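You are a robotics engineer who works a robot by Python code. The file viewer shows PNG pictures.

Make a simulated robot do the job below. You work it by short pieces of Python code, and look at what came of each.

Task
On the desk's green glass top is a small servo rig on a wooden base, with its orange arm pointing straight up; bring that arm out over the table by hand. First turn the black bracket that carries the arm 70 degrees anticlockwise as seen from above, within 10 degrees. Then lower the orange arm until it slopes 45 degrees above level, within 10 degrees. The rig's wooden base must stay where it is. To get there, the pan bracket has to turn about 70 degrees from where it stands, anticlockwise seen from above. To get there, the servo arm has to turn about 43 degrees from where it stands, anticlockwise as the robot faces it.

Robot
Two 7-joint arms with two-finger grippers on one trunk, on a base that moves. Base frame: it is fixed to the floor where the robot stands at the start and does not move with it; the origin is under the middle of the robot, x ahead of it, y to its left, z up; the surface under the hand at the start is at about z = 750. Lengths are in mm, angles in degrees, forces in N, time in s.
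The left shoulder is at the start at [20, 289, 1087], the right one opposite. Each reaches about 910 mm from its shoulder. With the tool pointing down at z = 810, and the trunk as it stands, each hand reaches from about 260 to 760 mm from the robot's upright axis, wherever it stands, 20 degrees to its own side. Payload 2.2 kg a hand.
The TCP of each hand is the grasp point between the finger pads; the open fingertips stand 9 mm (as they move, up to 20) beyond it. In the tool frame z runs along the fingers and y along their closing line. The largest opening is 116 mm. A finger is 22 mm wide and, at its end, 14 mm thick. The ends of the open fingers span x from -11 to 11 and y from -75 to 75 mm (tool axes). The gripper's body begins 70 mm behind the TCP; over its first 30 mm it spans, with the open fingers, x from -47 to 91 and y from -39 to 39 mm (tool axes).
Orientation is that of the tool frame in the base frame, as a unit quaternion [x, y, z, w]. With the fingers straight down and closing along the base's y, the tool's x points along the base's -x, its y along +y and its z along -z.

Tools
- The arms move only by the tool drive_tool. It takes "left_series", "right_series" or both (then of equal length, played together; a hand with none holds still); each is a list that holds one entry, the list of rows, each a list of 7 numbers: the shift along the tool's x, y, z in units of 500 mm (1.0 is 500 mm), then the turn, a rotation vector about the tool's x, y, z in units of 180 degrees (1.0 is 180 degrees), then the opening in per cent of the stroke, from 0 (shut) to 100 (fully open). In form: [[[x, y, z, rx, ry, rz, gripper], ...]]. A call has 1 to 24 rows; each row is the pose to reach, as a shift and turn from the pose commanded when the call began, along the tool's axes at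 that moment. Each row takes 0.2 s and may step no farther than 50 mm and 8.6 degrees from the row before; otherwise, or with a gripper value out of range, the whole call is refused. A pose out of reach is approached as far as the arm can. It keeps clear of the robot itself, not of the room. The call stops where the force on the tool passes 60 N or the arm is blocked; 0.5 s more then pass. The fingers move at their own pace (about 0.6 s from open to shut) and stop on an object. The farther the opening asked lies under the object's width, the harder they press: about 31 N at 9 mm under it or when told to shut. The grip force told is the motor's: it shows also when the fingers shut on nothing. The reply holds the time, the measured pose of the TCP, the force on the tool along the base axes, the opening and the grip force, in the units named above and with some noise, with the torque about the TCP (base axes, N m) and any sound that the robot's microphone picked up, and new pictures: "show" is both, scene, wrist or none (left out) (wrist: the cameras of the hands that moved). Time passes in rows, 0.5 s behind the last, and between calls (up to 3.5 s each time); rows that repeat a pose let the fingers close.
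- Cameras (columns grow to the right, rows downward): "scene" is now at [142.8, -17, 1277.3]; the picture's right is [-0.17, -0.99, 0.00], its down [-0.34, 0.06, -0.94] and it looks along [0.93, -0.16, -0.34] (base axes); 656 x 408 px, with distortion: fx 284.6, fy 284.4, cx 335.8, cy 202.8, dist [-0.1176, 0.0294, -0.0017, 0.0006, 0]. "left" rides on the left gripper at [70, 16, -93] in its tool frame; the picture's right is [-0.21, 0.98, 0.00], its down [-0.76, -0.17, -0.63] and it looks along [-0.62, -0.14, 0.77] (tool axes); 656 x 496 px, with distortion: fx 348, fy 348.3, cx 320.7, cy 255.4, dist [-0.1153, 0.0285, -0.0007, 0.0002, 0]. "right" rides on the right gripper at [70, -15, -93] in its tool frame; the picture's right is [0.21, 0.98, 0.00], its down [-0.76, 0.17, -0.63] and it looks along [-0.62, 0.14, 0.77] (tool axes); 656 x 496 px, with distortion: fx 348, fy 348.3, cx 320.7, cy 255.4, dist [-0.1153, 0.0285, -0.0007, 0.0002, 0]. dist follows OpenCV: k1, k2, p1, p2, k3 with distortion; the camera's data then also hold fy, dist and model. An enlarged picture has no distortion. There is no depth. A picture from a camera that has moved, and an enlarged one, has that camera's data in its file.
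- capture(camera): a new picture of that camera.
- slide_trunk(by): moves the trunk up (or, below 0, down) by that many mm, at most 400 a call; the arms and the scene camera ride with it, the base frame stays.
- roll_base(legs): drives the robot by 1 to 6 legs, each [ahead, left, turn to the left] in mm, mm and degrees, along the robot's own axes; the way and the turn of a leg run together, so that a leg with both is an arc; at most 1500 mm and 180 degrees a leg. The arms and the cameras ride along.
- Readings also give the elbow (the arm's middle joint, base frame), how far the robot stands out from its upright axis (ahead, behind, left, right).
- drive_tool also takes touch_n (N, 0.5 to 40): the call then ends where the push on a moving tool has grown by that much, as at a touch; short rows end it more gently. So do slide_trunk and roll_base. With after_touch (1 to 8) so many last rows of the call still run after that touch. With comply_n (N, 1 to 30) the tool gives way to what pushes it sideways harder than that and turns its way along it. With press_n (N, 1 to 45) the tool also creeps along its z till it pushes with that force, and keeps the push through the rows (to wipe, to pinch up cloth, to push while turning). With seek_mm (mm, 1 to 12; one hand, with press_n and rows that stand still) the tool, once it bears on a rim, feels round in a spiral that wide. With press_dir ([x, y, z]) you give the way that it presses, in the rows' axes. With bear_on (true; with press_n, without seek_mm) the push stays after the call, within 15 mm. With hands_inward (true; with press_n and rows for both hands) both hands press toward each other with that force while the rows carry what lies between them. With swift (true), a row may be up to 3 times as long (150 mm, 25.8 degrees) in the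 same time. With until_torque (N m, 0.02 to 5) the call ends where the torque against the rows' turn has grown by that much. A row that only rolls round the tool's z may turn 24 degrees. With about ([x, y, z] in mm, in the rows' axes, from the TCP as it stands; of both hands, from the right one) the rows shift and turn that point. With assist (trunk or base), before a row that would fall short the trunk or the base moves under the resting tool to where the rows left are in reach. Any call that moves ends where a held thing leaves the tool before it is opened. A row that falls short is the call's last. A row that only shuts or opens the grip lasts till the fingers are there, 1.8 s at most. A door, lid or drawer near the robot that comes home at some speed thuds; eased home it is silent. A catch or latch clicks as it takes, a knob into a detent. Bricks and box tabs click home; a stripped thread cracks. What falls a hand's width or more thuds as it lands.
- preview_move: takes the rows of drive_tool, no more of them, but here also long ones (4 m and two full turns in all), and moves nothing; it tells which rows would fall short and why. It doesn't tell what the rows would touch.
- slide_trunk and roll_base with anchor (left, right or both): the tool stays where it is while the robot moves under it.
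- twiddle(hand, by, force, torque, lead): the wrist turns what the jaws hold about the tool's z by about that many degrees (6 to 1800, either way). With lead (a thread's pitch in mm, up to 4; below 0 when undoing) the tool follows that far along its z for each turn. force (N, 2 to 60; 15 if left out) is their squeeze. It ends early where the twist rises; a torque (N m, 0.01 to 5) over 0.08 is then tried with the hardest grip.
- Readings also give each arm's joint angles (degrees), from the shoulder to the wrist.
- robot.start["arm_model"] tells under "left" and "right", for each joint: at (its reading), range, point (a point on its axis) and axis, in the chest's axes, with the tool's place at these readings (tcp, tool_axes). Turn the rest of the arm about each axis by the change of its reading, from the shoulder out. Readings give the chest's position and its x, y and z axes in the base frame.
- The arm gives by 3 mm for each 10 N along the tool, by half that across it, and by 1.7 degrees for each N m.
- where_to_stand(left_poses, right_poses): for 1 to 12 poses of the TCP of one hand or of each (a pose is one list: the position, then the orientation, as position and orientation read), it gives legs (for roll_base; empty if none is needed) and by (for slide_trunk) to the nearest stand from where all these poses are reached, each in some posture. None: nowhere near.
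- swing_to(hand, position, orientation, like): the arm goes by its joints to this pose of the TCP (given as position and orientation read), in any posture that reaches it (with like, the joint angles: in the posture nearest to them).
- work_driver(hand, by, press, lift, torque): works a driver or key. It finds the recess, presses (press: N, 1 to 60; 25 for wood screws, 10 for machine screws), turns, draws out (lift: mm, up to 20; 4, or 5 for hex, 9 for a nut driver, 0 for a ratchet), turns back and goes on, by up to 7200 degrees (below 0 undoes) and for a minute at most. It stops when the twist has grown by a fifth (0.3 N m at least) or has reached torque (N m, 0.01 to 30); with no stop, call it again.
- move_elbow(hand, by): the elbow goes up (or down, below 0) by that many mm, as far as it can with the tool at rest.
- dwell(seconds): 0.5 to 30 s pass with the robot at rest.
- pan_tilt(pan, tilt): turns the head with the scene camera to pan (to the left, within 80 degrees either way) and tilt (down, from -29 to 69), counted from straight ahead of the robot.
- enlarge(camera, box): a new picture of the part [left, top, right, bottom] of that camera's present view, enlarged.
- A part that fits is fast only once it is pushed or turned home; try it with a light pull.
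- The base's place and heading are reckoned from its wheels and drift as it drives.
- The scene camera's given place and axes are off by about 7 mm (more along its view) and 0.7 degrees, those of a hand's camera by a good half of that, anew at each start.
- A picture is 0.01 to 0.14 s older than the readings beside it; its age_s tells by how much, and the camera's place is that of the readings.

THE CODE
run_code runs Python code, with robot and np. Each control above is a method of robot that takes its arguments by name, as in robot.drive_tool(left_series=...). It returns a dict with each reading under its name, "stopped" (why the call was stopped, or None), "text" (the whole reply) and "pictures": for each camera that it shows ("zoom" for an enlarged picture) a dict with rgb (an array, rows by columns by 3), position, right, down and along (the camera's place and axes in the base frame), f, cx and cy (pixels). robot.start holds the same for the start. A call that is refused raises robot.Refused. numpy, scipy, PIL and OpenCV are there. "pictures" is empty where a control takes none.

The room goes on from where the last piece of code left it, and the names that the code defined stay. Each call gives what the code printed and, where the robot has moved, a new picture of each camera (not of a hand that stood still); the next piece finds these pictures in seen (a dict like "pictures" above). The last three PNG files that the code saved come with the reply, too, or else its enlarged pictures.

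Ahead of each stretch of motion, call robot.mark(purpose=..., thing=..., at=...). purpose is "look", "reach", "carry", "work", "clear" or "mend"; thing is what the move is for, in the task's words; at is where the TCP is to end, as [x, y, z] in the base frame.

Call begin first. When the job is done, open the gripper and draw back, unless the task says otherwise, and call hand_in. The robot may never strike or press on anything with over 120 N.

Request:
begin()

```text
The code runs in /workdir/runs/start0.
time: 0.0
left_position: [537.9, 287.8, 1044.4]
left_orientation: [0.0, 1.0, 0.0, 0.0]
left_wrist_force: [-0.3, 0.4, 0.7]
left_moment: [0.03, 0.03, -0.01]
left_width: 114.2
left_gripper_force: 0.2
left_joint angles: [151.1, 0.9, 1.0, 90.1, -1.5, -60.8, 1.1]
left_elbow: [221.2, 294.3, 1392.1]
right_position: [501.1, -217.9, 1021.9]
right_orientation: [-0.001, 1.0, 0.0, -0.001]
right_wrist_force: [-0.1, -0.4, 0.0]
right_moment: [0.01, 0.0, 0.03]
right_width: 114.3
right_gripper_force: 0.0
right_joint angles: [152.5, 4.2, 15.1, 98.8, -12.8, -55.8, 18.9]
right_elbow: [214.1, -307.7, 1394.1]
trunk travel left (down, up): [-230.0, 260.0]
robot x, y, heading: [0.8, 0.6, 0.1]
stands out: [584.0, 306.0, 364.0, 367.0]
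chest position: [3.8, -0.7, 1085.4]
chest axes: [[1.0, 0.0, -0.004], [0.0, 1.0, -0.0002], [0.004, 0.0002, 1.0]]
head pan, tilt: [-9.8, 19.8]
at 0 s; pictures: scene, right, left
```

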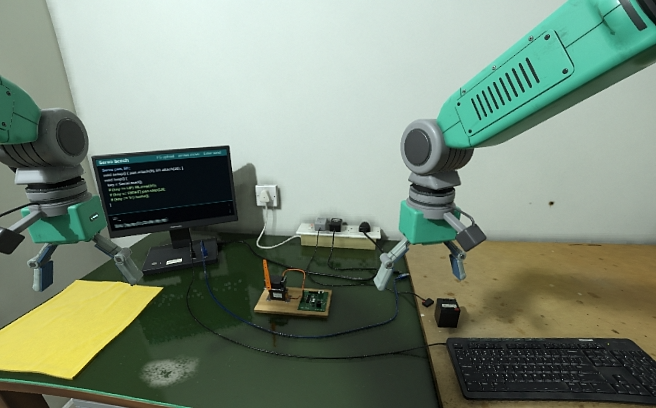

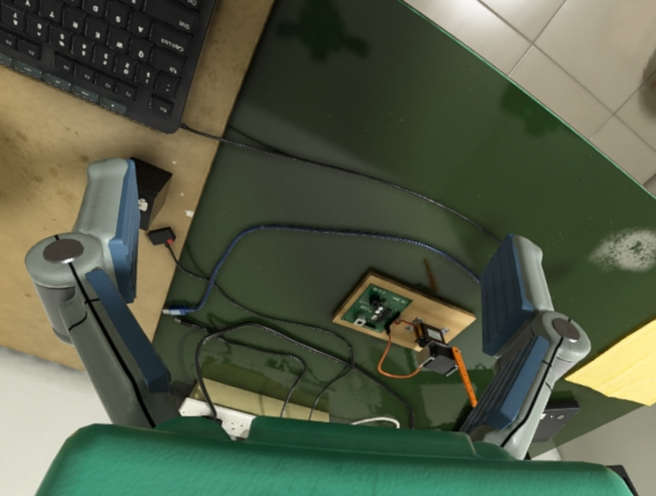

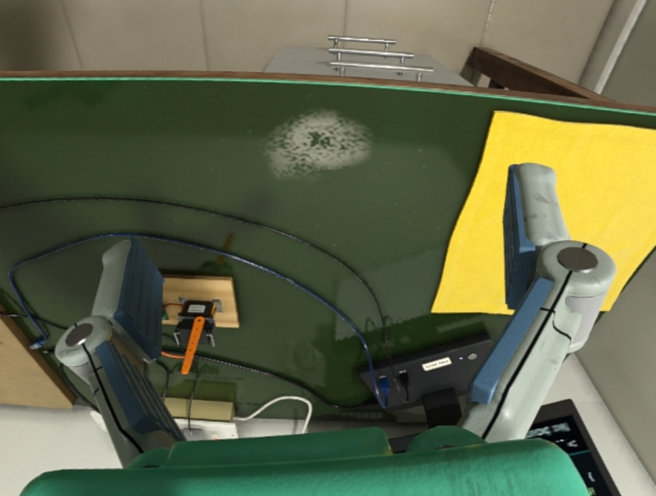

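```python
import numpy as np, cv2
from PIL import Image
print(robot.start.keys())
for k,p in robot.start['pictures'].items():
    print(k,{a:b for a,b in p.items() if a!='rgb'})
zs=robot.enlarge(camera='scene',box=[240,245,350,325])['pictures']['zoom']
zr=robot.enlarge(camera='right',box=[320,255,510,420])['pictures']['zoom']
zl=robot.enlarge(camera='left',box=[130,260,270,385])['pictures']['zoom']
for n,z in (('zs',zs),('zr',zr),('zl',zl)):
    print(n,z['rgb'].shape,{a:b for a,b in z.items() if a!='rgb'})
    Image.fromarray(z['rgb']).save(n+'.png')
print(robot.start['arm_model'])
```

```text
dict_keys(['stopped', 'text', 'time', 'left_position', 'left_orientation', 'left_wrist_force', 'left_moment', 'left_width', 'left_gripper_force', 'left_joint angles', 'left_elbow', 'right_position', 'right_orientation', 'right_wrist_force', 'right_moment', 'right_width', 'right_gripper_force', 'right_joint angles', 'right_elbow', 'trunk travel left (down, up)', 'robot x, y, heading', 'stands out', 'chest position', 'chest axes', 'head pan, tilt', 'pictures', 'arm_model'])
scene {'position': array([ 142.8,  -17. , 1277.3]), 'right': array([-1.708e-01, -9.853e-01,  9.000e-04]), 'down': array([-0.3381,  0.0578, -0.9394]), 'along': array([ 0.9255, -0.1608, -0.343 ]), 'f': 284.6, 'cx': 335.8, 'cy': 202.8, 'fy': 284.4, 'dist': array([-0.1176,  0.0294, -0.0017,  0.0006,  0.    ]), 'model': 'radial', 'age_s': 0.025}
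right {'position': array([ 431.6, -233.2, 1117.4]), 'right': array([-0.2152,  0.9766,  0.001 ]), 'down': array([0.7563, 0.166 , 0.6328]), 'along': array([ 0.6179,  0.1369, -0.7743]), 'f': 348.0, 'cx': 320.7, 'cy': 255.4, 'fy': 348.3, 'dist': array([-0.1153,  0.0285, -0.0007,  0.0002,  0.    ]), 'model': 'radial', 'age_s': 0.032}
left {'position': array([ 466.3,  304.9, 1138.1]), 'right': array([ 0.2133,  0.977 , -0.    ]), 'down': array([ 0.7571, -0.1652,  0.6321]), 'along': array([ 0.6175, -0.1348, -0.7749]), 'f': 348.0, 'cx': 320.7, 'cy': 255.4, 'fy': 348.3, 'dist': array([-0.1153,  0.0285, -0.0007,  0.0002,  0.    ]), 'model': 'radial', 'age_s': 0.033}
zs (412, 656, 3) {'position': array([ 142.8,  -17. , 1277.3]), 'right': array([-1.708e-01, -9.853e-01,  9.000e-04]), 'down': array([-0.3381,  0.0578, -0.9394]), 'along': array([ 0.9255, -0.1608, -0.343 ]), 'f': 1382.0, 'cx': 534.2, 'cy': -205.9, 'age_s': 0.025}
zr (502, 656, 3) {'position': array([ 431.6, -233.2, 1117.4]), 'right': array([-0.2152,  0.9766,  0.001 ]), 'down': array([0.7563, 0.166 , 0.6328]), 'along': array([ 0.6179,  0.1369, -0.7743]), 'f': 996.5, 'cx': 41.2, 'cy': 0.9, 'age_s': 0.032}
zl (502, 656, 3) {'position': array([ 466.3,  304.9, 1138.1]), 'right': array([ 0.2133,  0.977 , -0.    ]), 'down': array([ 0.7571, -0.1652,  0.6321]), 'along': array([ 0.6175, -0.1348, -0.7749]), 'f': 1323.5, 'cx': 806.5, 'cy': -17.5, 'age_s': 0.033}
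{'left': {'at': [151.08, 0.92, 1.0, 90.09, -1.48, -60.85, 1.14], 'range': [[-66.0, 170.0], [-23.0, 147.0], [-147.0, 147.0], [2.0, 144.0], [-164.0, 164.0], [-115.0, 115.0], [-172.0, 172.0]], 'point': [[15.6, 215.4, 1.1], [15.6, 288.4, 1.2], [68.0, 290.1, 96.9], [217.7, 293.6, 305.4], [327.0, 292.2, 281.1], [527.3, 288.3, 171.2], [527.7, 288.3, 116.2]], 'axis': [[0.0, -1.0, -0.0002], [-0.8773, -0.0001, 0.48], [-0.4799, -0.0158, -0.8772], [0.0076, 0.9997, -0.0222], [-0.8766, 0.0173, 0.481], [-0.02, -0.9998, -0.0005], [-0.007, -0.0004, 1.0]], 'slides': [False, False, False, False, False, False, False], 'tcp': [528.8, 288.3, -36.4], 'tool_axes': [[-1.0, 0.0001, -0.007], [0.0001, 1.0, 0.0004], [0.007, 0.0004, -1.0]]}, 'right': {'at': [152.52, 4.18, 15.13, 98.85, -12.83, -55.82, 18.94], 'range': [[-66.0, 170.0], [-23.0, 147.0], [-147.0, 147.0], [2.0, 144.0], [-164.0, 164.0], [-115.0, 115.0], [-172.0, 172.0]], 'point': [[15.6, -215.8, 1.1], [15.6, -288.8, 1.0], [65.5, -296.8, 97.9], [208.9, -307.2, 310.5], [311.8, -279.4, 276.0], [491.4, -218.0, 148.9], [491.8, -218.0, 93.9]], 'axis': [[0.0, -1.0, -0.0002], [0.889, 0.0001, -0.4579], [0.4567, -0.0731, 0.8866], [-0.1999, 0.9627, 0.1823], [0.7863, 0.2686, -0.5564], [0.3247, -0.9458, 0.0022], [0.0069, 0.0, -1.0]], 'slides': [False, False, False, False, False, False, False], 'tcp': [492.9, -218.0, -58.7], 'tool_axes': [[-1.0, -0.0001, -0.0069], [-0.0001, 1.0, 0.0], [0.0069, 0.0, -1.0]]}}
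at 0 s; pictures: zs.png, zr.png, zl.png
```

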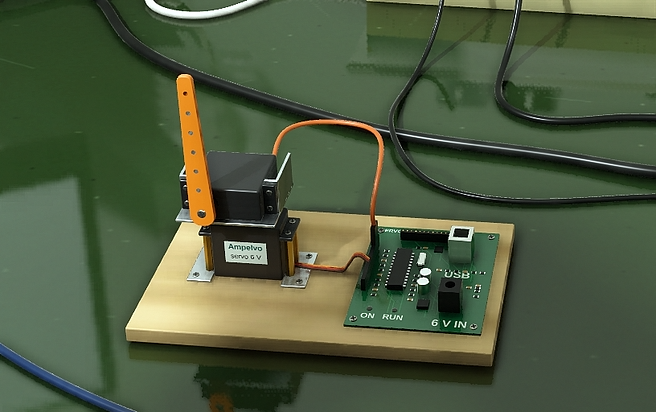

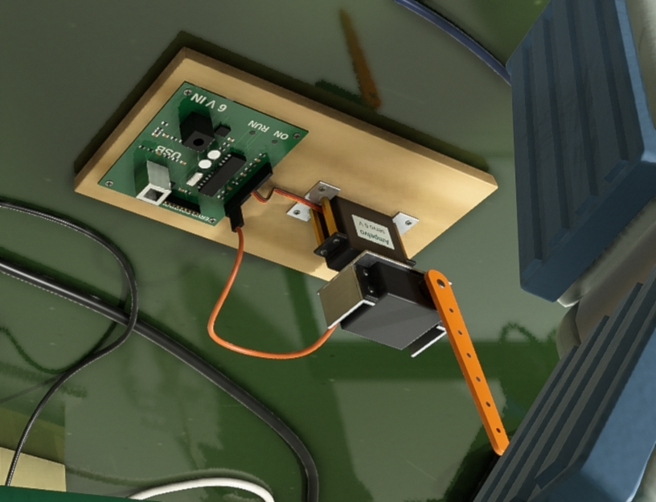

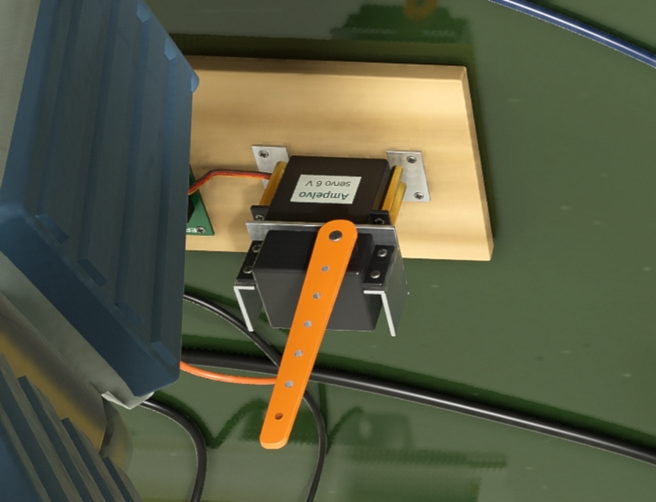

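```python
zs2=robot.enlarge(camera='scene',box=[250,255,310,310])['pictures']['zoom']
zr2=robot.enlarge(camera='right',box=[395,305,495,415])['pictures']['zoom']
zl2=robot.enlarge(camera='left',box=[160,285,240,380])['pictures']['zoom']
for n,z in (('zs2',zs2),('zr2',zr2),('zl2',zl2)):
    print(n,z['rgb'].shape,{a:b for a,b in z.items() if a in('f','cx','cy')})
    Image.fromarray(z['rgb']).resize((z['rgb'].shape[1]*2,z['rgb'].shape[0]*2),Image.LANCZOS).save(n+'.png')
```

```text
zs2 (412, 656, 3) {'f': 2018.0, 'cx': 733.5, 'cy': -372.9}
zr2 (502, 656, 3) {'f': 1473.9, 'cx': -220.1, 'cy': -211.5}
zl2 (502, 656, 3) {'f': 1746.8, 'cx': 952.1, 'cy': -149.8}
at 0 s; pictures: zs2.png, zr2.png, zl2.png
```

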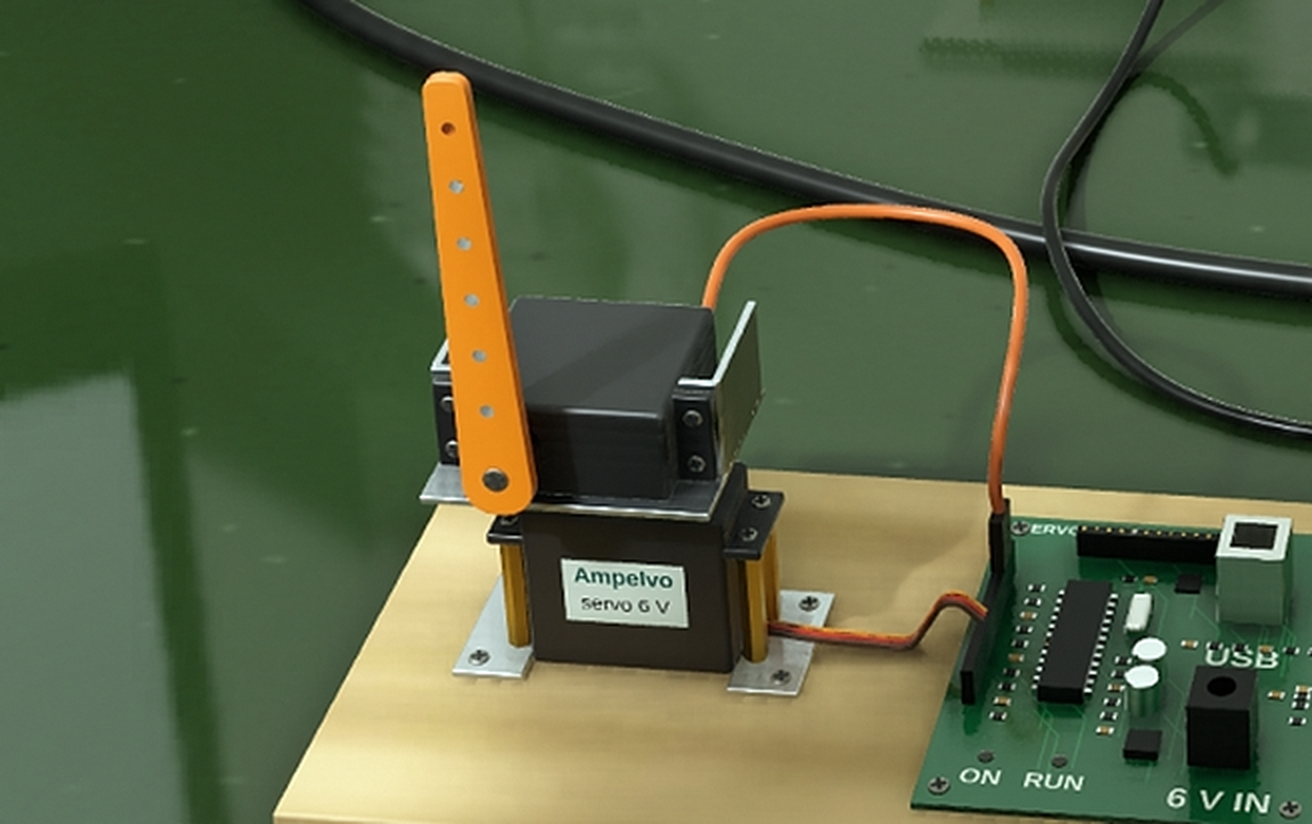

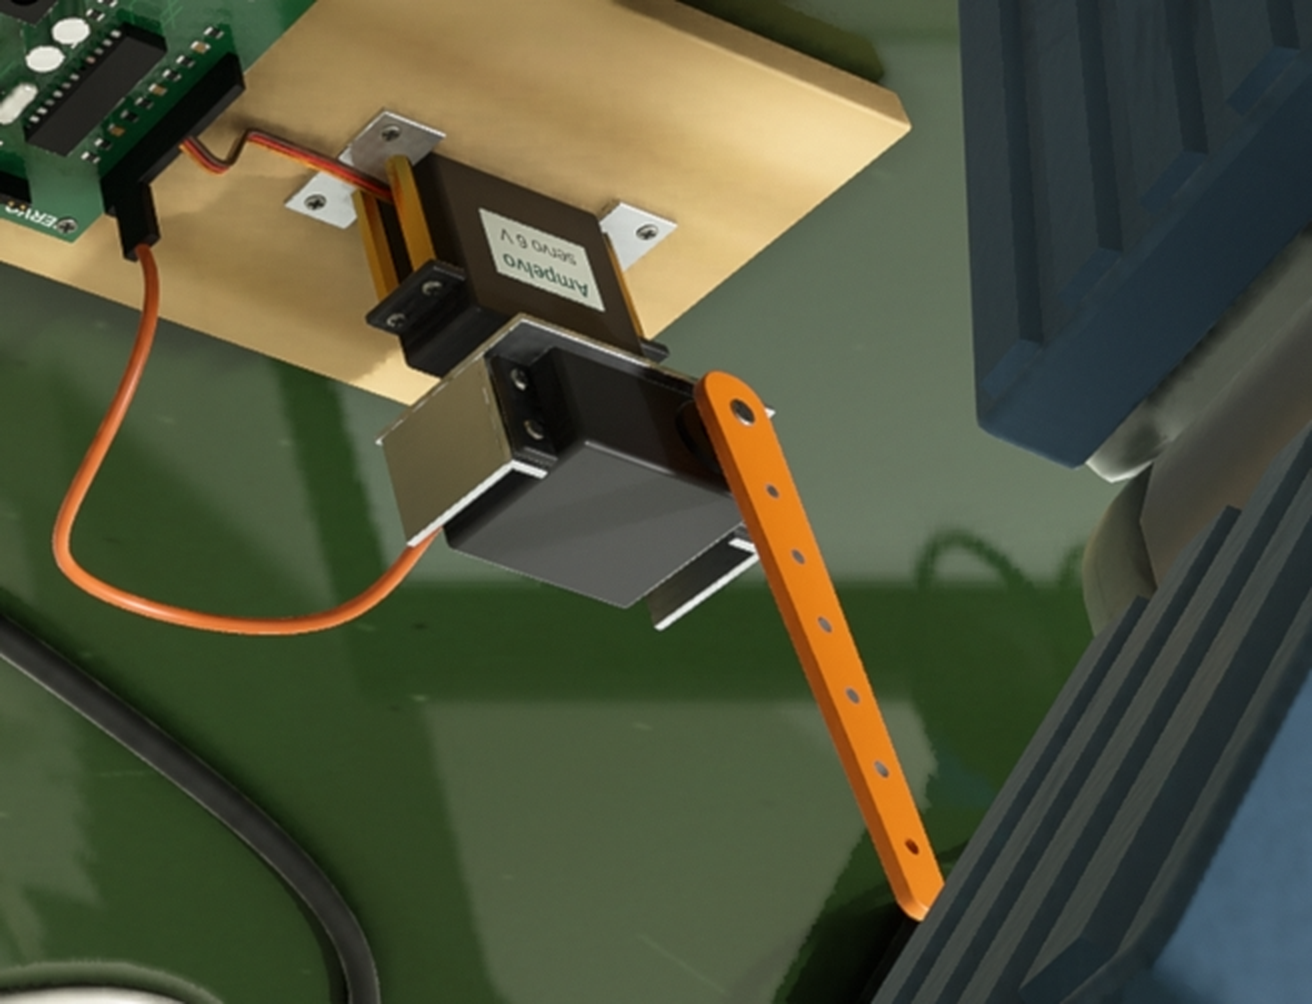

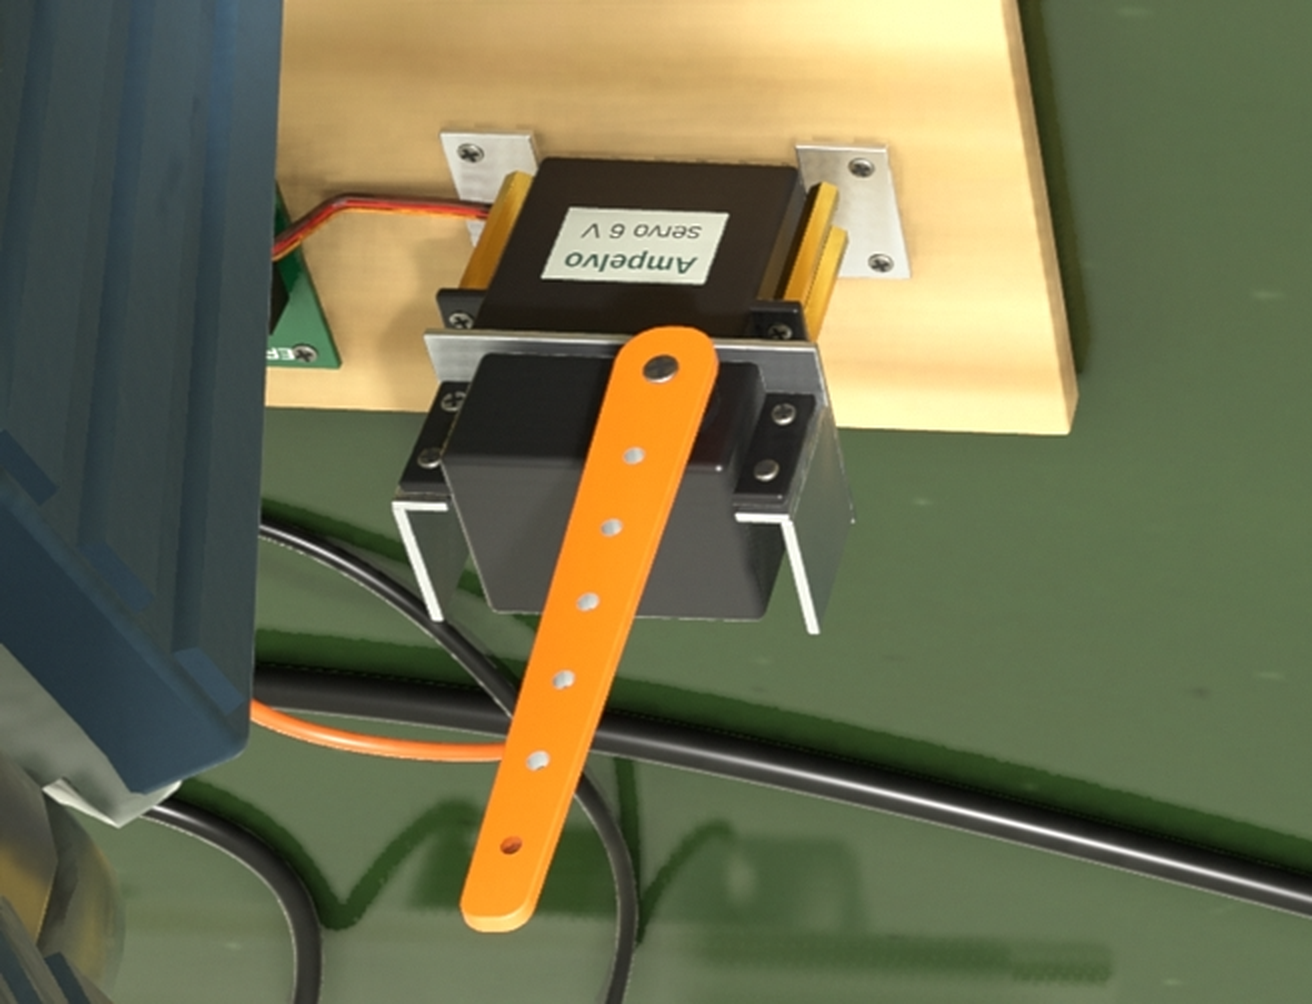

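```python
from scipy.spatial.transform import Rotation as Rot
from scipy.optimize import least_squares
np.set_printoptions(precision=1,suppress=True)
def ray(p,u,v,s=1):
    u=(u+.5)/s-.5; v=(v+.5)/s-.5
    if 'dist' in p:
        K=np.array([[p['f'],0,p['cx']],[0,p['fy'],p['cy']],[0,0,1]])
        x,y=cv2.undistortPoints(np.array([[[u,v]]],float),K,np.array(p['dist']))[0,0]
    else: x=(u-p['cx'])/p['f'];y=(v-p['cy'])/p['f']
    d=p['right']*x+p['down']*y+p['along']
    return np.array(p['position'],float),d/np.linalg.norm(d)
def tri(rs):
    A=sum(np.eye(3)-np.outer(d,d) for o,d in rs);b=sum((np.eye(3)-np.outer(d,d))@o for o,d in rs)
    X=np.linalg.solve(A,b)
    return X,np.array([np.linalg.norm(np.cross(X-o,d)) for o,d in rs])
obs={
'hub':dict(s=(zs2,494,480,2),r=(zr2,742,411,2),l=(zl2,660,369,2)),
'h1':dict(s=(zs2,486.5,411,2),r=(zr2,772,491,2),l=(zl2,633,455,2)),
'h3':dict(s=(zs2,471.5,300,2),r=(zr2,825,624,2),l=(zl2,587,601,2)),
'h5':dict(s=(zs2,456,186,2),r=(zr2,881,769,2),l=(zl2,538,760,2)),
'h6':dict(s=(zs2,448,128,2),r=(zr2,912,846,2),l=(zl2,511,845,2)),
'sideR_back_top':dict(s=(zs2,751,302,2),r=(zr2,412,543,2),l=(zl2,438,619,2)),
'sideR_front_top':dict(s=(zs2,718,386,2),r=(zr2,513,461,2),l=(zl2,393,503,2)),
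'sideL_back_top':dict(r=(zr2,658,627,2),l=(zl2,815,632,2)),
'sideL_front_top':dict(s=(zs2,431,370,2),l=(zl2,789,515,2)),
'plateFR':dict(s=(zs2,711,515,2),r=(zr2,521,319,2),l=(zl2,426,336,2)),
'plateFL':dict(s=(zs2,420,497,2),r=(zr2,775,412,2),l=(zl2,816,348,2)),
'svFR':dict(s=(zs2,664,412,2),r=(zr2,587,443,2),l=(zl2,444,459,2)),
'svBR':dict(s=(zs2,711,308,2),r=(zr2,449,545,2),l=(zl2,494,611,2)),
'svBL':dict(s=(zs2,516,297,2),r=(zr2,626,607,2),l=(zl2,763,618,2)),
'scrFL':dict(s=(zs2,479,656,2),r=(zr2,647,232,2),l=(zl2,861,167,2)),
'scrFR':dict(s=(zs2,781,677,2),r=(zr2,391,134,2),l=(zl2,470,153,2)),
'scrBR':dict(s=(zs2,810,602,2),r=(zr2,316,203,2)),
'pcbscr':dict(s=(zs2,1020,526,2),r=(zr2,66,225,2),l=(zl2,304,354,2)),
'tabFR':dict(s=(zs2,749,534,2),r=(zr2,431,288,2),l=(zl2,461,321,2)),
'tabBR':dict(s=(zs2,761,499,2),r=(zr2,396,320,2)),
'tabFL':dict(s=(zs2,508,519,2),l=(zl2,780,332,2)),
'labTL':dict(s=(zs2,561,559,2),r=(zr2,605,312,2),l=(zl2,708,284,2)),
'labBR':dict(s=(zs2,688,627,2),r=(zr2,479,208,2),l=(zl2,569,208,2)),
'baseFL':dict(s=(zs,126,328,1),r=(zr2,911,126,2),l=(zl,466,80,1)),
'baseFR':dict(s=(zs,493,354,1),r=(zr,187,57,1)),
'baseBR':dict(s=(zs,514,224,1),r=(zr,75,191,1)),
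}
P0={}
for k,o in obs.items():
    X,e=tri([ray(*a) for a in o.values()]);P0[k]=X
    s=''
    if 'r' in o and 'l' in o: s=tri([ray(*o['r']),ray(*o['l'])])
    print(k,X,e,s)
```

```text
hub [799.9  53.7 814. ] [11.8  7.4  4.6] (array([802.2,  53.6, 819.8]), array([1.4, 1.4]))
h1 [800.1  54.  829.2] [11.9  7.5  4.4] (array([802.5,  54. , 835. ]), array([1.5, 1.5]))
h3 [800.   54.8 853.5] [11.8  7.5  4.4] (array([802.5,  54.8, 859. ]), array([1.5, 1.5]))
h5 [800.2  55.5 877.7] [11.8  7.5  4.3] (array([802.8,  55.5, 883. ]), array([1.6, 1.6]))
h6 [800.1  55.9 889.9] [11.7  7.5  4.3] (array([802.8,  55.9, 895.2]), array([1.6, 1.6]))
sideR_back_top [833.9   5.8 824.4] [11.9  7.5  4.5] (array([836.4,   6. , 830.1]), array([1.5, 1.5]))
sideR_front_top [807.6  12.4 824.5] [12.   7.6  4.6] (array([810. ,  12.7, 830.3]), array([1.4, 1.4]))
sideL_back_top [850.9  58.4 830.4] [1.6 1.6] (array([850.9,  58.4, 830.4]), array([1.6, 1.6]))
sideL_front_top [822.7  64.9 819.3] [8.2 8.2] 
plateFR [797.6  15.1 802.9] [11.9  7.5  4.6] (array([799.8,  15.4, 808.9]), array([1.3, 1.3]))
plateFL [811.6  69.2 803.6] [12.   7.7  4.4] (array([813.8,  69.3, 809.5]), array([1.6, 1.6]))
svFR [801.6  22.8 823.7] [11.6  7.4  4.2] (array([803.8,  23.4, 829.4]), array([1.5, 1.5]))
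svBR [835.3  13.6 823. ] [12.   7.4  4.6] (array([837.8,  13.6, 828.7]), array([1.3, 1.3]))
svBL [845.4  51.2 823.4] [12.1  7.9  4.3] (array([847.8,  51.2, 829.1]), array([1.7, 1.7]))
scrFL [819.3  62.2 759.6] [11.9  7.7  4.4] (array([821.4,  62.2, 765.9]), array([1.5, 1.5]))
scrFR [803.5   4.2 759.4] [11.9  7.6  4.5] (array([805.6,   4.5, 765.7]), array([1.5, 1.5]))
scrBR [826.8  -0.3 755. ] [9.7 9.7] 
pcbscr [841.8 -44.8 759. ] [11.8  7.4  4.5] (array([843.9, -44.5, 765.1]), array([1.4, 1.4]))
tabFR [811.1   8.5 787.5] [11.9  7.5  4.6] (array([813.4,   8.7, 793.5]), array([1.4, 1.4]))
tabBR [822.4   7.4 783.8] [9.5 9.5] 
tabFL [824.   53.2 782.4] [8.2 8.2] 
labTL [815.7  44.8 783.2] [12.1  7.7  4.5] (array([817.8,  45.1, 789.4]), array([1.5, 1.5]))
labBR [808.9  21.3 769.2] [11.9  7.5  4.6] (array([811.1,  21.4, 775.5]), array([1.4, 1.4]))
baseFL [785.   98.5 756. ] [11.7  7.5  4.5] (array([786.8,  98.9, 762.5]), array([1.3, 1.3]))
baseFR [734.2 -94.1 749.3] [8.7 8.7] 
baseBR [ 842.1 -123.6  749.4] [9.6 9.6]
at 0 s; pictures: none, as the robot has not moved
```

```python
S=robot.start['pictures']
def onz(r,z):
    o,d=r;return o+d*(z-o[2])/d[2]
print('edge L',[onz(ray(S['left'],*p),750) for p in ((5,73),(300,73),(650,110))])
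print('edge R',[onz(ray(S['right'],*p),750) for p in ((405,0),(540,105),(650,190))])
print('monitor BL',tri([ray(S['scene'],110,238),ray(S['left'],572,400)]))
print('monitor foot',[onz(ray(S['left'],*p),760) for p in ((360,373),(490,335))])
print('drawer handle rays',[onz(ray(S['left'],*p),z) for p,z in (((380,67),550),((370,53),400),((362,40),250))])
for n,p in dict(FL=(zr,497,186),FR=(zr,187,57),BR=(zr,75,191),FLl=(zl,466,80),BL=(zl,491,260)).items(): print(n,onz(ray(*p),762.5))
for n,p in dict(pFR=(zr,186,81),pFL=(zr,308,131),pBR=(zr,98,184)).items(): print(n,onz(ray(*p),765))
def Rz(d): return Rot.from_euler('z',d,degrees=True)
def Ry(d): return Rot.from_euler('y',d,degrees=True)
def Rx(d): return Rot.from_euler('x',d,degrees=True)
D=Rot.from_quat([0,1,0,0])
def pose(p,R): return [float(x) for x in p]+[float(x) for x in R.as_quat()]
for tilt in (0,10,15):
    L=[pose([828,38,835],Rz(-14.7+t)*Ry(tilt)*D) for t in (0,35,70)]+[pose([828,38,930],Rz(-14.7)*Ry(tilt)*D),pose([805,25,910],Rz(55.3)*D),pose([760,55,875],Rz(55.3)*Rx(-45)*D)]
    Rr=[pose([745,-85,775],Rz(30)*Ry(-30)*D)]
    print(tilt,robot.where_to_stand(left_poses=L,right_poses=Rr)['text'])
zf=robot.enlarge(camera='scene',box=[0,170,160,300])['pictures']['zoom']
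zg=robot.enlarge(camera='scene',box=[360,170,500,300])['pictures']['zoom']
for n,z in (('zf',zf),('zg',zg)):
    Image.fromarray(z['rgb']).resize((z['rgb'].shape[1]*2,z['rgb'].shape[0]*2),Image.LANCZOS).save(n+'.png')
```

```text
edge L [array([452.7, -43.9, 750. ]), array([534.3, 268.2, 750. ]), array([644.8, 657.6, 750. ])]
edge R [array([ 423. , -158.1,  750. ]), array([474.7,  14.2, 750. ]), array([528.1, 222.8, 750. ])]
monitor BL (array([1051.3,  593.5,  871.8]), array([10.1, 10.1]))
monitor foot [array([1077. ,  251.1,  760. ]), array([1012.8,  496.9,  760. ])]
drawer handle rays [array([586.5, 372.8, 550. ]), array([588.2, 374.5, 400. ]), array([582.3, 374.8, 250. ])]
FL [788.5  99.1 762.5]
FR [733.9 -94.3 762.5]
BR [ 841.5 -123.7  762.5]
FLl [785.2  99.5 762.5]
BL [890.4  69.6 762.5]
pFR [747.  -90.9 765. ]
pFL [767.5 -19.1 765. ]
pBR [ 830.4 -113.7  765. ]
0 legs: [[300.0, -75.0, 0.0]]
by: 0.0
10 legs: [[300.0, -75.0, 0.0]]
by: 0.0
15 legs: [[300.0, -75.0, 0.0], [0.0, 0.0, -15.0]]
by: 100.0
at 0 s; pictures: scene, zf.png, zg.png
```

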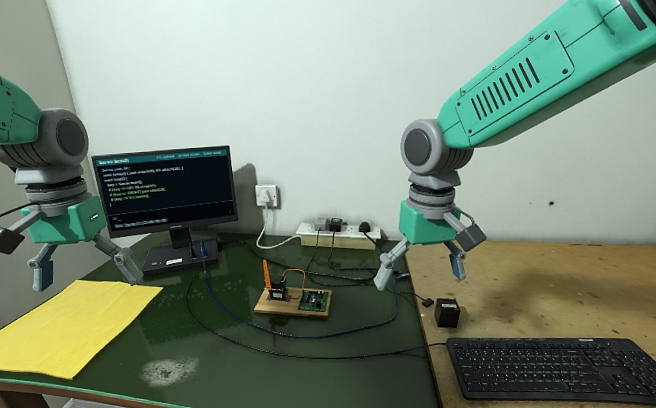

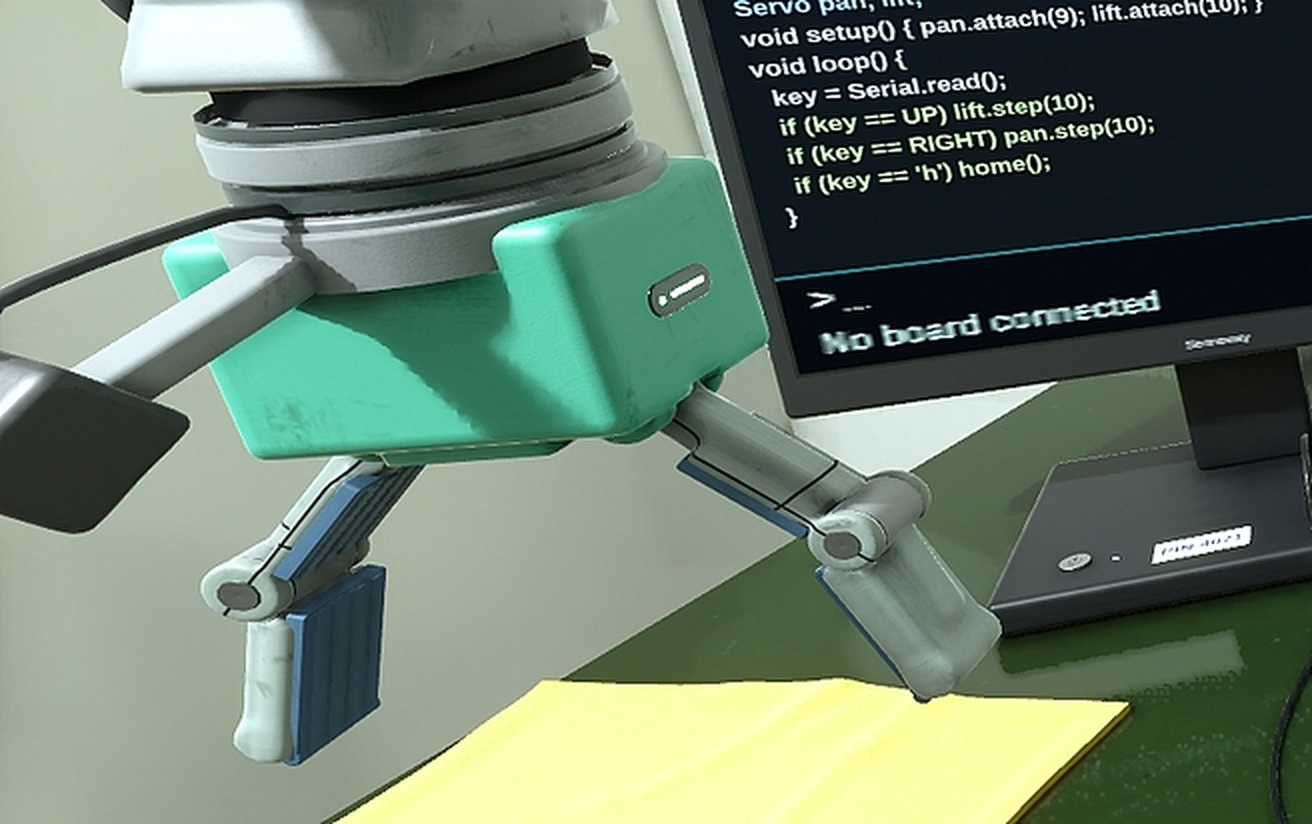

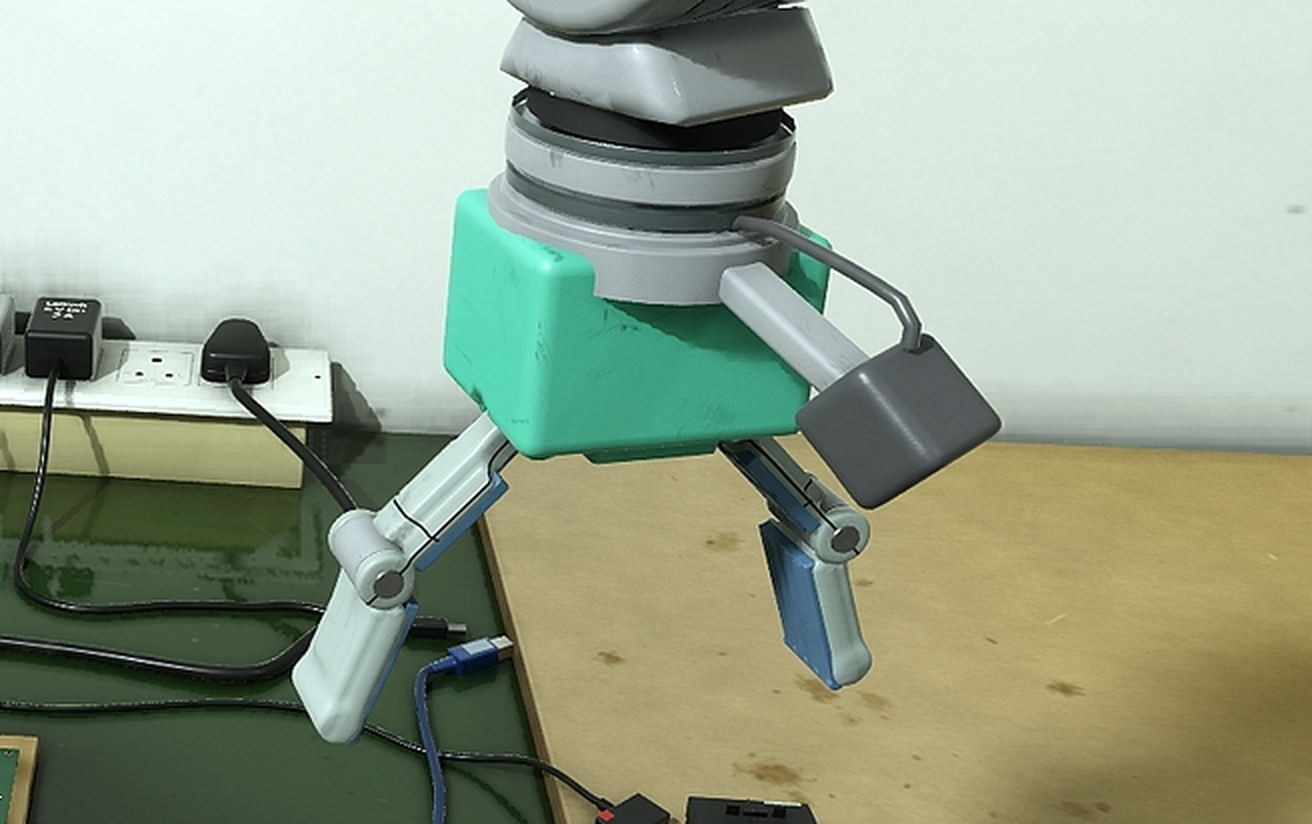

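```python
L=[pose([828,38,835],Rz(-14.7+t)*Ry(10)*D) for t in (0,35,70)]+[pose([828,38,930],Rz(-14.7)*Ry(10)*D),pose([805,25,910],Rz(55.3)*D),pose([760,55,875],Rz(55.3)*Rx(-45)*D)]
for l in L: print(robot.where_to_stand(left_poses=[l])['text'].replace('\n',' '))
print(robot.where_to_stand(right_poses=Rr)['text'])
robot.mark(purpose='look',thing='the room in front of the desk and the servo rig',at=[537.9,287.8,1044.4])
r=robot.pan_tilt(pan=0,tilt=52)
print(r['text'])
Image.fromarray(r['pictures']['scene']['rgb']).resize((1312,816),Image.LANCZOS).save('s.png')
```

```text
legs: [[300.0, -150.0, 0.0]] by: 0.0
legs: [[300.0, -150.0, 0.0]] by: 0.0
legs: [[300.0, -75.0, 0.0]] by: 0.0
legs: [[300.0, -150.0, 0.0]] by: 0.0
legs: [[300.0, 0.0, 0.0]] by: 0.0
legs: [[75.0, -75.0, 0.0]] by: 0.0
legs: [[150.0, 0.0, 0.0]]
by: 0.0
time: 1.4
left_position: [538.1, 287.6, 1044.2]
left_orientation: [0.0, 1.0, 0.0, 0.0]
left_wrist_force: [0.0, 0.9, 0.4]
left_moment: [0.0, 0.02, 0.01]
left_width: 114.2
left_gripper_force: 0.0
left_joint angles: [151.0, 0.9, 1.0, 90.0, -1.5, -60.9, 1.2]
left_elbow: [224.5, 292.3, 1391.5]
right_position: [501.2, -218.2, 1021.9]
right_orientation: [-0.001, 1.0, 0.0, -0.001]
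right_wrist_force: [0.0, 0.9, 0.2]
right_moment: [-0.01, -0.02, 0.0]
right_width: 114.3
right_gripper_force: 0.1
right_joint angles: [152.5, 4.2, 15.1, 98.8, -12.8, -55.9, 18.9]
right_elbow: [214.1, -307.7, 1394.1]
trunk travel left (down, up): [-230.0, 260.0]
robot x, y, heading: [0.8, 0.6, 0.1]
stands out: [585.0, 306.0, 364.0, 367.0]
chest position: [3.9, -0.7, 1085.4]
chest axes: [[1.0, 0.0, -0.0041], [0.0, 1.0, -0.0002], [0.0041, 0.0002, 1.0]]
head pan, tilt: [0.0, 52.0]
at 1 s; pictures: scene, s.png
```

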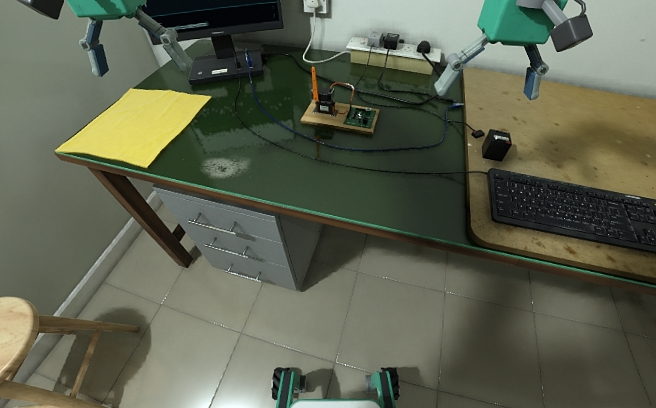

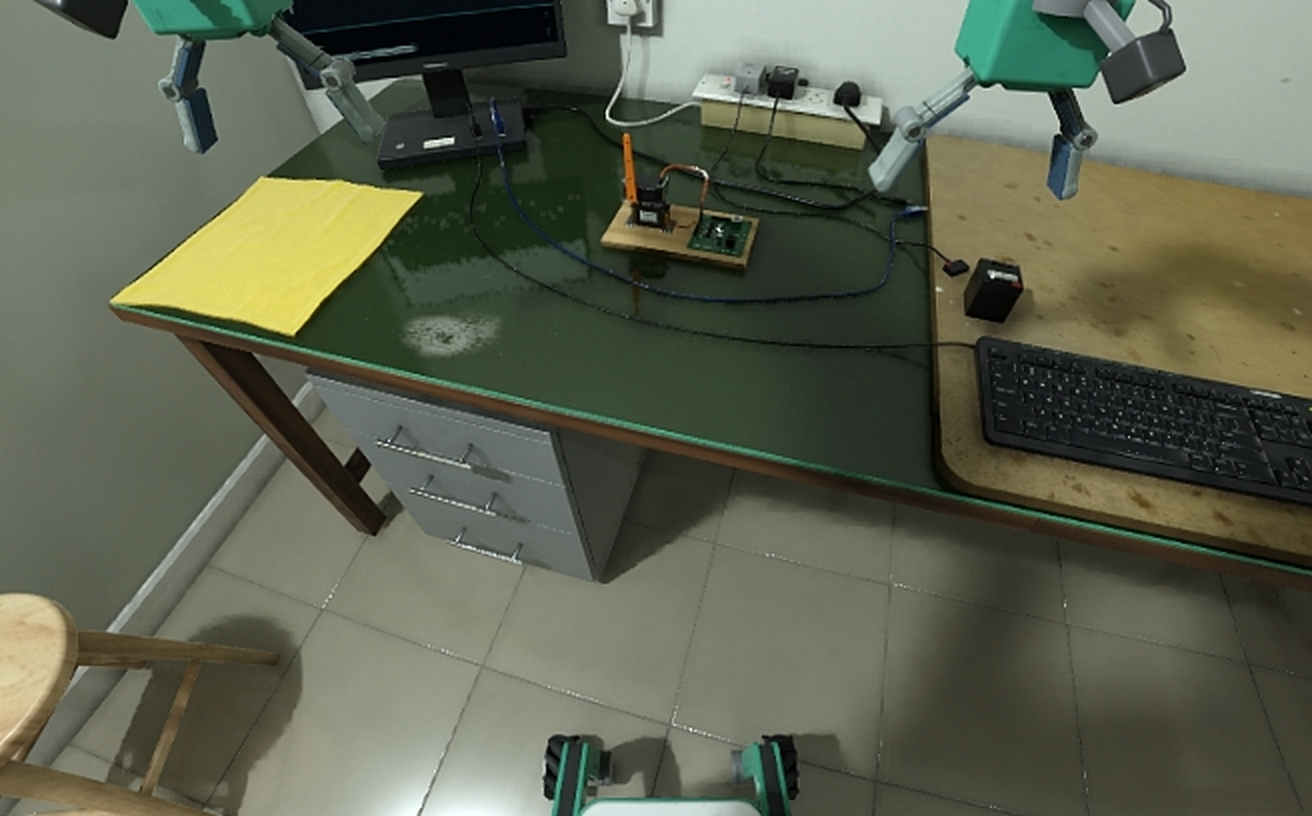

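```python
sc=r['pictures']['scene'];print({a:b for a,b in sc.items() if a!='rgb'})
for n,p,z in (('drawer corner',(600,581),0),('wheelL',(548,740),100),('wheelR',(797,740),100),('chest',(670,800),1100),('chest2',(670,800),300),('edge',(670,437),750),('edgeR',(1100,525),750),('stool foot',(278,660),0)):
    print(n,onz(ray(sc,*p,2),z))
AM=robot.start['arm_model']
def fk(hand,q):
    m=AM[hand];R=np.eye(3);t=np.zeros(3);pts=[]
    for i in range(7):
        a=np.array(m['axis'][i]);a=a/np.linalg.norm(a);p=np.array(m['point'][i])
        pts.append(R@p+t)
        Ri=Rot.from_rotvec(a*np.radians(q[i]-m['at'][i])).as_matrix()
        t=R@(p-Ri@p)+t;R=R@Ri
    return R@np.array(m['tcp'])+t,R@np.array(m['tool_axes']).T,pts
def ik(hand,p,R,stand,q0=None,dz=0):
    m=AM[hand];Rb=Rz(stand[2]);c=np.array([stand[0],stand[1],1085.4+dz])+Rb.apply([3,0,0])
    pl=Rb.inv().apply(np.array(p)-c);Rl=(Rb.inv()*R).as_matrix()
    q0=np.array(m['at'] if q0 is None else q0);rg=np.array(m['range'])
    def f(q):
        a,b,_=fk(hand,q);return np.r_[a-pl,Rot.from_matrix(b@Rl.T).as_rotvec()*300,(q-q0)*0.03]
    s=least_squares(f,np.clip(q0,rg[:,0]+.1,rg[:,1]-.1),bounds=(rg[:,0],rg[:,1]))
    return s.x,np.linalg.norm(s.fun[:6])
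for st in ((150,-40,-15),(200,-60,-15),(220,-70,0)):
    print(st);q=None
    for l in L:
        q,e=ik('left',l[:3],Rot.from_quat(l[3:]),st,q);print(q,round(e,1))
    print('R',ik('right',Rr[0][:3],Rot.from_quat(Rr[0][3:]),st))
z=robot.enlarge(camera='scene',box=[230,330,430,407])['pictures']['zoom']
zs3=robot.enlarge(camera='scene',box=[295,60,385,140])['pictures']['zoom']
```

```text
{'position': array([ 123.4,    0.2, 1225.1]), 'right': array([-0., -1.,  0.]), 'down': array([-0.8,  0. , -0.6]), 'along': array([ 0.6, -0. , -0.8]), 'f': 284.6, 'cx': 335.8, 'cy': 202.8, 'fy': 284.4, 'dist': array([-0.1,  0. , -0. ,  0. ,  0. ]), 'model': 'radial', 'age_s': 0.029}
drawer corner [578.8 160.    0. ]
wheelL [242.5 220.6 100. ]
wheelR [ 242.4 -221.6  100. ]
chest [ 126.4    0.6 1100. ]
chest2 [145.6   3.2 300. ]
edge [451.3   2.  750. ]
edgeR [ 344.8 -412.3  750. ]
stool foot [380.5 845.7   0. ]
(150, -40, -15)
[111.   -2.7   2.   52.8  -0.3 -68.3   3.7] 0.0
[112.5  -2.8  -2.2  56.1  10.1 -65.   31.9] 0.0
[115.4  -4.5  -7.   62.9  21.  -58.1  59. ] 0.0
[119.3  -3.3   0.7  52.8   1.6 -76.7   2.9] 0.0
[126.7 -15.6 -13.4  72.8  24.  -57.5  61.1] 0.0
[134.9  19.2  11.7 118.4  -2.   22.2  59.2] 0.0
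R (array([111.9, -23. ,  24.5,  70.9, -25.9, -12.2,   5.4]), np.float64(0.013479315677775851))
(200, -60, -15)
[120.   -2.1   2.1  72.6  -0.2 -57.6   3.4] 0.0
[121.   -3.2  -2.7  74.9  12.1 -55.1  28.7] 0.0
[122.9  -5.5  -7.4  80.   24.8 -49.7  53.3] 0.0
[129.1  -2.5   1.6  72.6   1.  -66.7   2.7] 0.0
[134.2 -17.1 -11.5  88.1  26.5 -50.5  56.7] 0.0
[138.4  21.7   9.7 128.6  -2.7  28.7  57.8] 0.0
R (array([116.4, -23. ,  29. ,  82.5, -68.3,  -8.9,  49.6]), np.float64(0.17395169680945657))
(220, -70, 0)
[112.  -15.4   7.   53.2  -0.4 -68.2   2.4] 0.0
[113.4 -15.4   3.   56.2  10.1 -65.1  30.4] 0.0
[116.5 -16.8  -1.3  62.9  21.3 -58.3  57.4] 0.0
[120.7 -15.3   7.1  53.2   2.  -76.5   1.3] 0.0
[130.3 -23.    0.3  73.3  17.5 -56.1  63.4] 0.0
[132.4  10.3  21.2 118.2  -4.8  21.3  60. ] 0.0
R (array([125.8, -23. ,  16.3, 101.9,  -4.6,   9.1,   2.6]), np.float64(0.05292222177273078))
at 1 s; pictures: 023_zoom.png, 024_zoom.png
```

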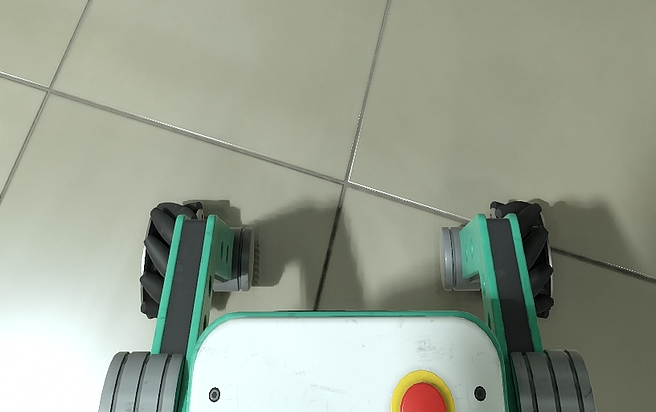

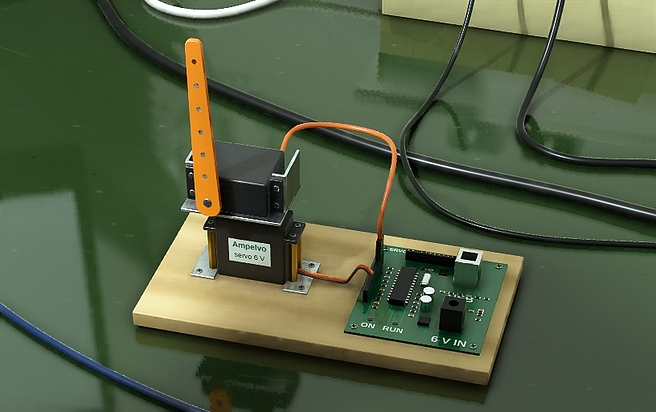

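```python
L=[pose([831,36,930],Rz(-15)*Ry(8)*D)]+[pose([831,36,835],Rz(-15+t)*Ry(8)*D) for t in (0,35,70)]+[pose([805,25,910],Rz(55)*D),pose([755,60,885],Rz(55)*Rx(-45)*D),pose([715,88,935],Rz(55)*Rx(-45)*D)]
Rr=[pose([785,-115,860],Rz(75)*Ry(-18)*D),pose([790,-97,783],Rz(75)*Ry(-18)*D)]
for st in ((205,0,-8),(200,-20,-10),(210,-15,-12),(230,0,0)):
    print(st);q=None
    for l in L:
        q,e=ik('left',l[:3],Rot.from_quat(l[3:]),st,q);print(q,round(e,1))
    q=None
    for l in Rr:
        q,e=ik('right',l[:3],Rot.from_quat(l[3:]),st,q);print('R',q,round(e,1))
    # the same poses as they would lie relative to the robot
    def rel(l):
        Rb=Rz(st[2]).inv();return pose(Rb.apply(np.array(l[:3])-[st[0],st[1],0]),Rb*Rot.from_quat(l[3:]))
    print(robot.where_to_stand(left_poses=[rel(l) for l in L],right_poses=[rel(l) for l in Rr])['text'])
```

```text
(205, 0, -8)
[121.6 -13.3   7.1  55.3   2.1 -73.5   7.3] 0.0
[113.  -14.    5.9  55.4   1.3 -65.    7.5] 0.0
[114.4 -14.9   1.3  58.4  11.7 -62.   35.7] 0.0
[116.9 -17.1  -3.5  64.   22.6 -56.4  63.3] 0.0
[129.6 -23.   -2.3  72.9  19.6 -56.7  68.5] 0.0
[136.5   4.6  18.  121.   -0.9  24.8  68.2] 0.0
[147.6   8.2  16.8 130.8  -0.9  23.   68.1] 0.0
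R [115.    3.3  39.6  74.2 -29.2 -44.1 -48. ] 0.0
R [106.3  -0.6  38.   68.7 -30.6 -39.6 -48.5] 0.0
legs: [[75.0, -75.0, 0.0]]
by: -100.0
(200, -20, -10)
[123.7  -9.8   6.   60.5   1.4 -70.9   5.8] 0.0
[115.1 -10.3   5.   60.6   0.9 -62.3   6. ] 0.0
[116.3 -11.5   0.1  63.2  11.8 -59.6  33.5] 0.0
[118.4 -13.9  -4.8  68.3  23.1 -54.5  60.5] 0.0
[130.8 -21.2  -5.4  77.   22.  -55.   64.7] 0.0
[137.   10.3  15.8 123.3  -1.4  25.4  64.5] 0.0
[148.6  13.5  13.4 132.9  -1.3  23.3  64.3] 0.0
R [113.2  -2.   40.5  68.2 -27.2 -46.4 -49. ] 0.0
R [104.2  -6.   38.6  62.1 -28.5 -42.4 -49.6] 0.0
legs: [[75.0, 0.0, 0.0]]
by: -100.0
(210, -15, -12)
[126.8  -8.6   5.7  66.8   1.7 -67.7   6.5] 0.0
[117.9  -9.2   4.8  66.9   1.3 -58.8   6.6] 0.0
[119.  -10.7  -0.2  69.3  12.8 -56.3  33.2] 0.0
[120.9 -13.4  -5.2  74.   24.7 -51.7  59.4] 0.0
[133.  -21.1  -5.8  81.9  23.6 -52.9  63.9] 0.0
[138.4  10.5  14.5 126.7  -0.8  28.2  65.4] 0.0
[150.3  13.4  12.1 136.3  -0.6  25.7  65.1] 0.0
R [113.3  -3.1  41.2  68.6 -27.4 -46.4 -49.3] 0.0
R [104.4  -7.1  39.1  62.6 -28.8 -42.4 -49.9] 0.0
legs: [[75.0, 75.0, 0.0]]
by: -100.0
(230, 0, 0)
[119.1 -20.9   9.8  48.    2.5 -77.2   7.1] 0.0
[110.4 -21.8   7.9  48.1   1.3 -68.9   7.5] 0.0
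[112.2 -22.2   3.8  51.6  11.  -65.6  36.6] 0.0
[115.3 -23.    1.4  58.   19.  -59.   66. ] 0.0
[128.5 -23.   11.4  67.7   5.8 -57.7  77. ] 0.0
[136.1  -3.4  22.4 117.8  -5.3  22.8  74.3] 0.0
[146.5   1.4  22.5 127.8  -5.6  21.4  74.3] 0.0
R [121.9  14.   35.1  91.8 -35.5 -35.5 -38.8] 0.0
R [113.    9.6  33.5  87.1 -37.1 -29.5 -38.4] 0.0
legs: [[75.0, -150.0, 0.0]]
by: -100.0
at 1 s; pictures: scene
```

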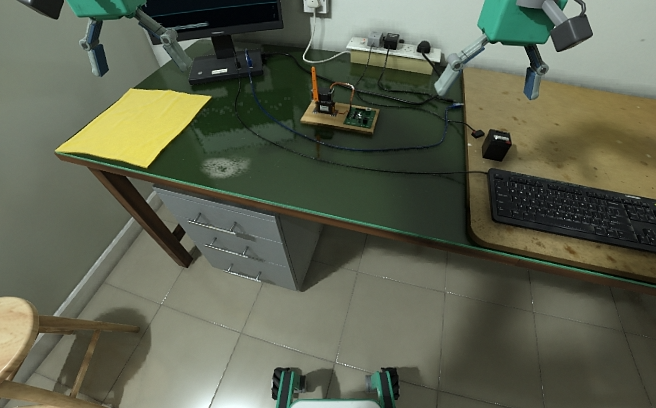

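```python
cmd={h:(np.array(robot.start[h+'_position'],float),Rot.from_quat(robot.start[h+'_orientation'])) for h in ('left','right')}
def row(base,p,R,g):
    p0,R0=base
    return [float(x) for x in R0.inv().apply(np.array(p)-p0)/500]+[float(x) for x in (R0.inv()*R).as_rotvec()/np.pi]+[float(g)]
for st in ((210,-15,-12),(215,-30,-15)):
    def rel(l):
        Rb=Rz(st[2]).inv();return Rb.apply(np.array(l[:3])-[st[0],st[1],0]),Rb*Rot.from_quat(l[3:])
    lr=[row(cmd['left'],*rel(l),70) for l in L]
    rr=[row(cmd['right'],*rel(Rr[min(i,1)]),81) for i in range(len(L))]
    print(st,'L',robot.preview_move(left_series=[lr])['text'])
    print(st,'R',robot.preview_move(right_series=[rr[:2]])['text'])
    print(st,'both',robot.preview_move(left_series=[lr],right_series=[rr])['text'])
```

```text
(210, -15, -12) L every row is in reach
(210, -15, -12) R every row is in reach
(210, -15, -12) both every row is in reach
(215, -30, -15) L every row is in reach
(215, -30, -15) R every row is in reach
(215, -30, -15) both every row is in reach
at 1 s; pictures: scene
```

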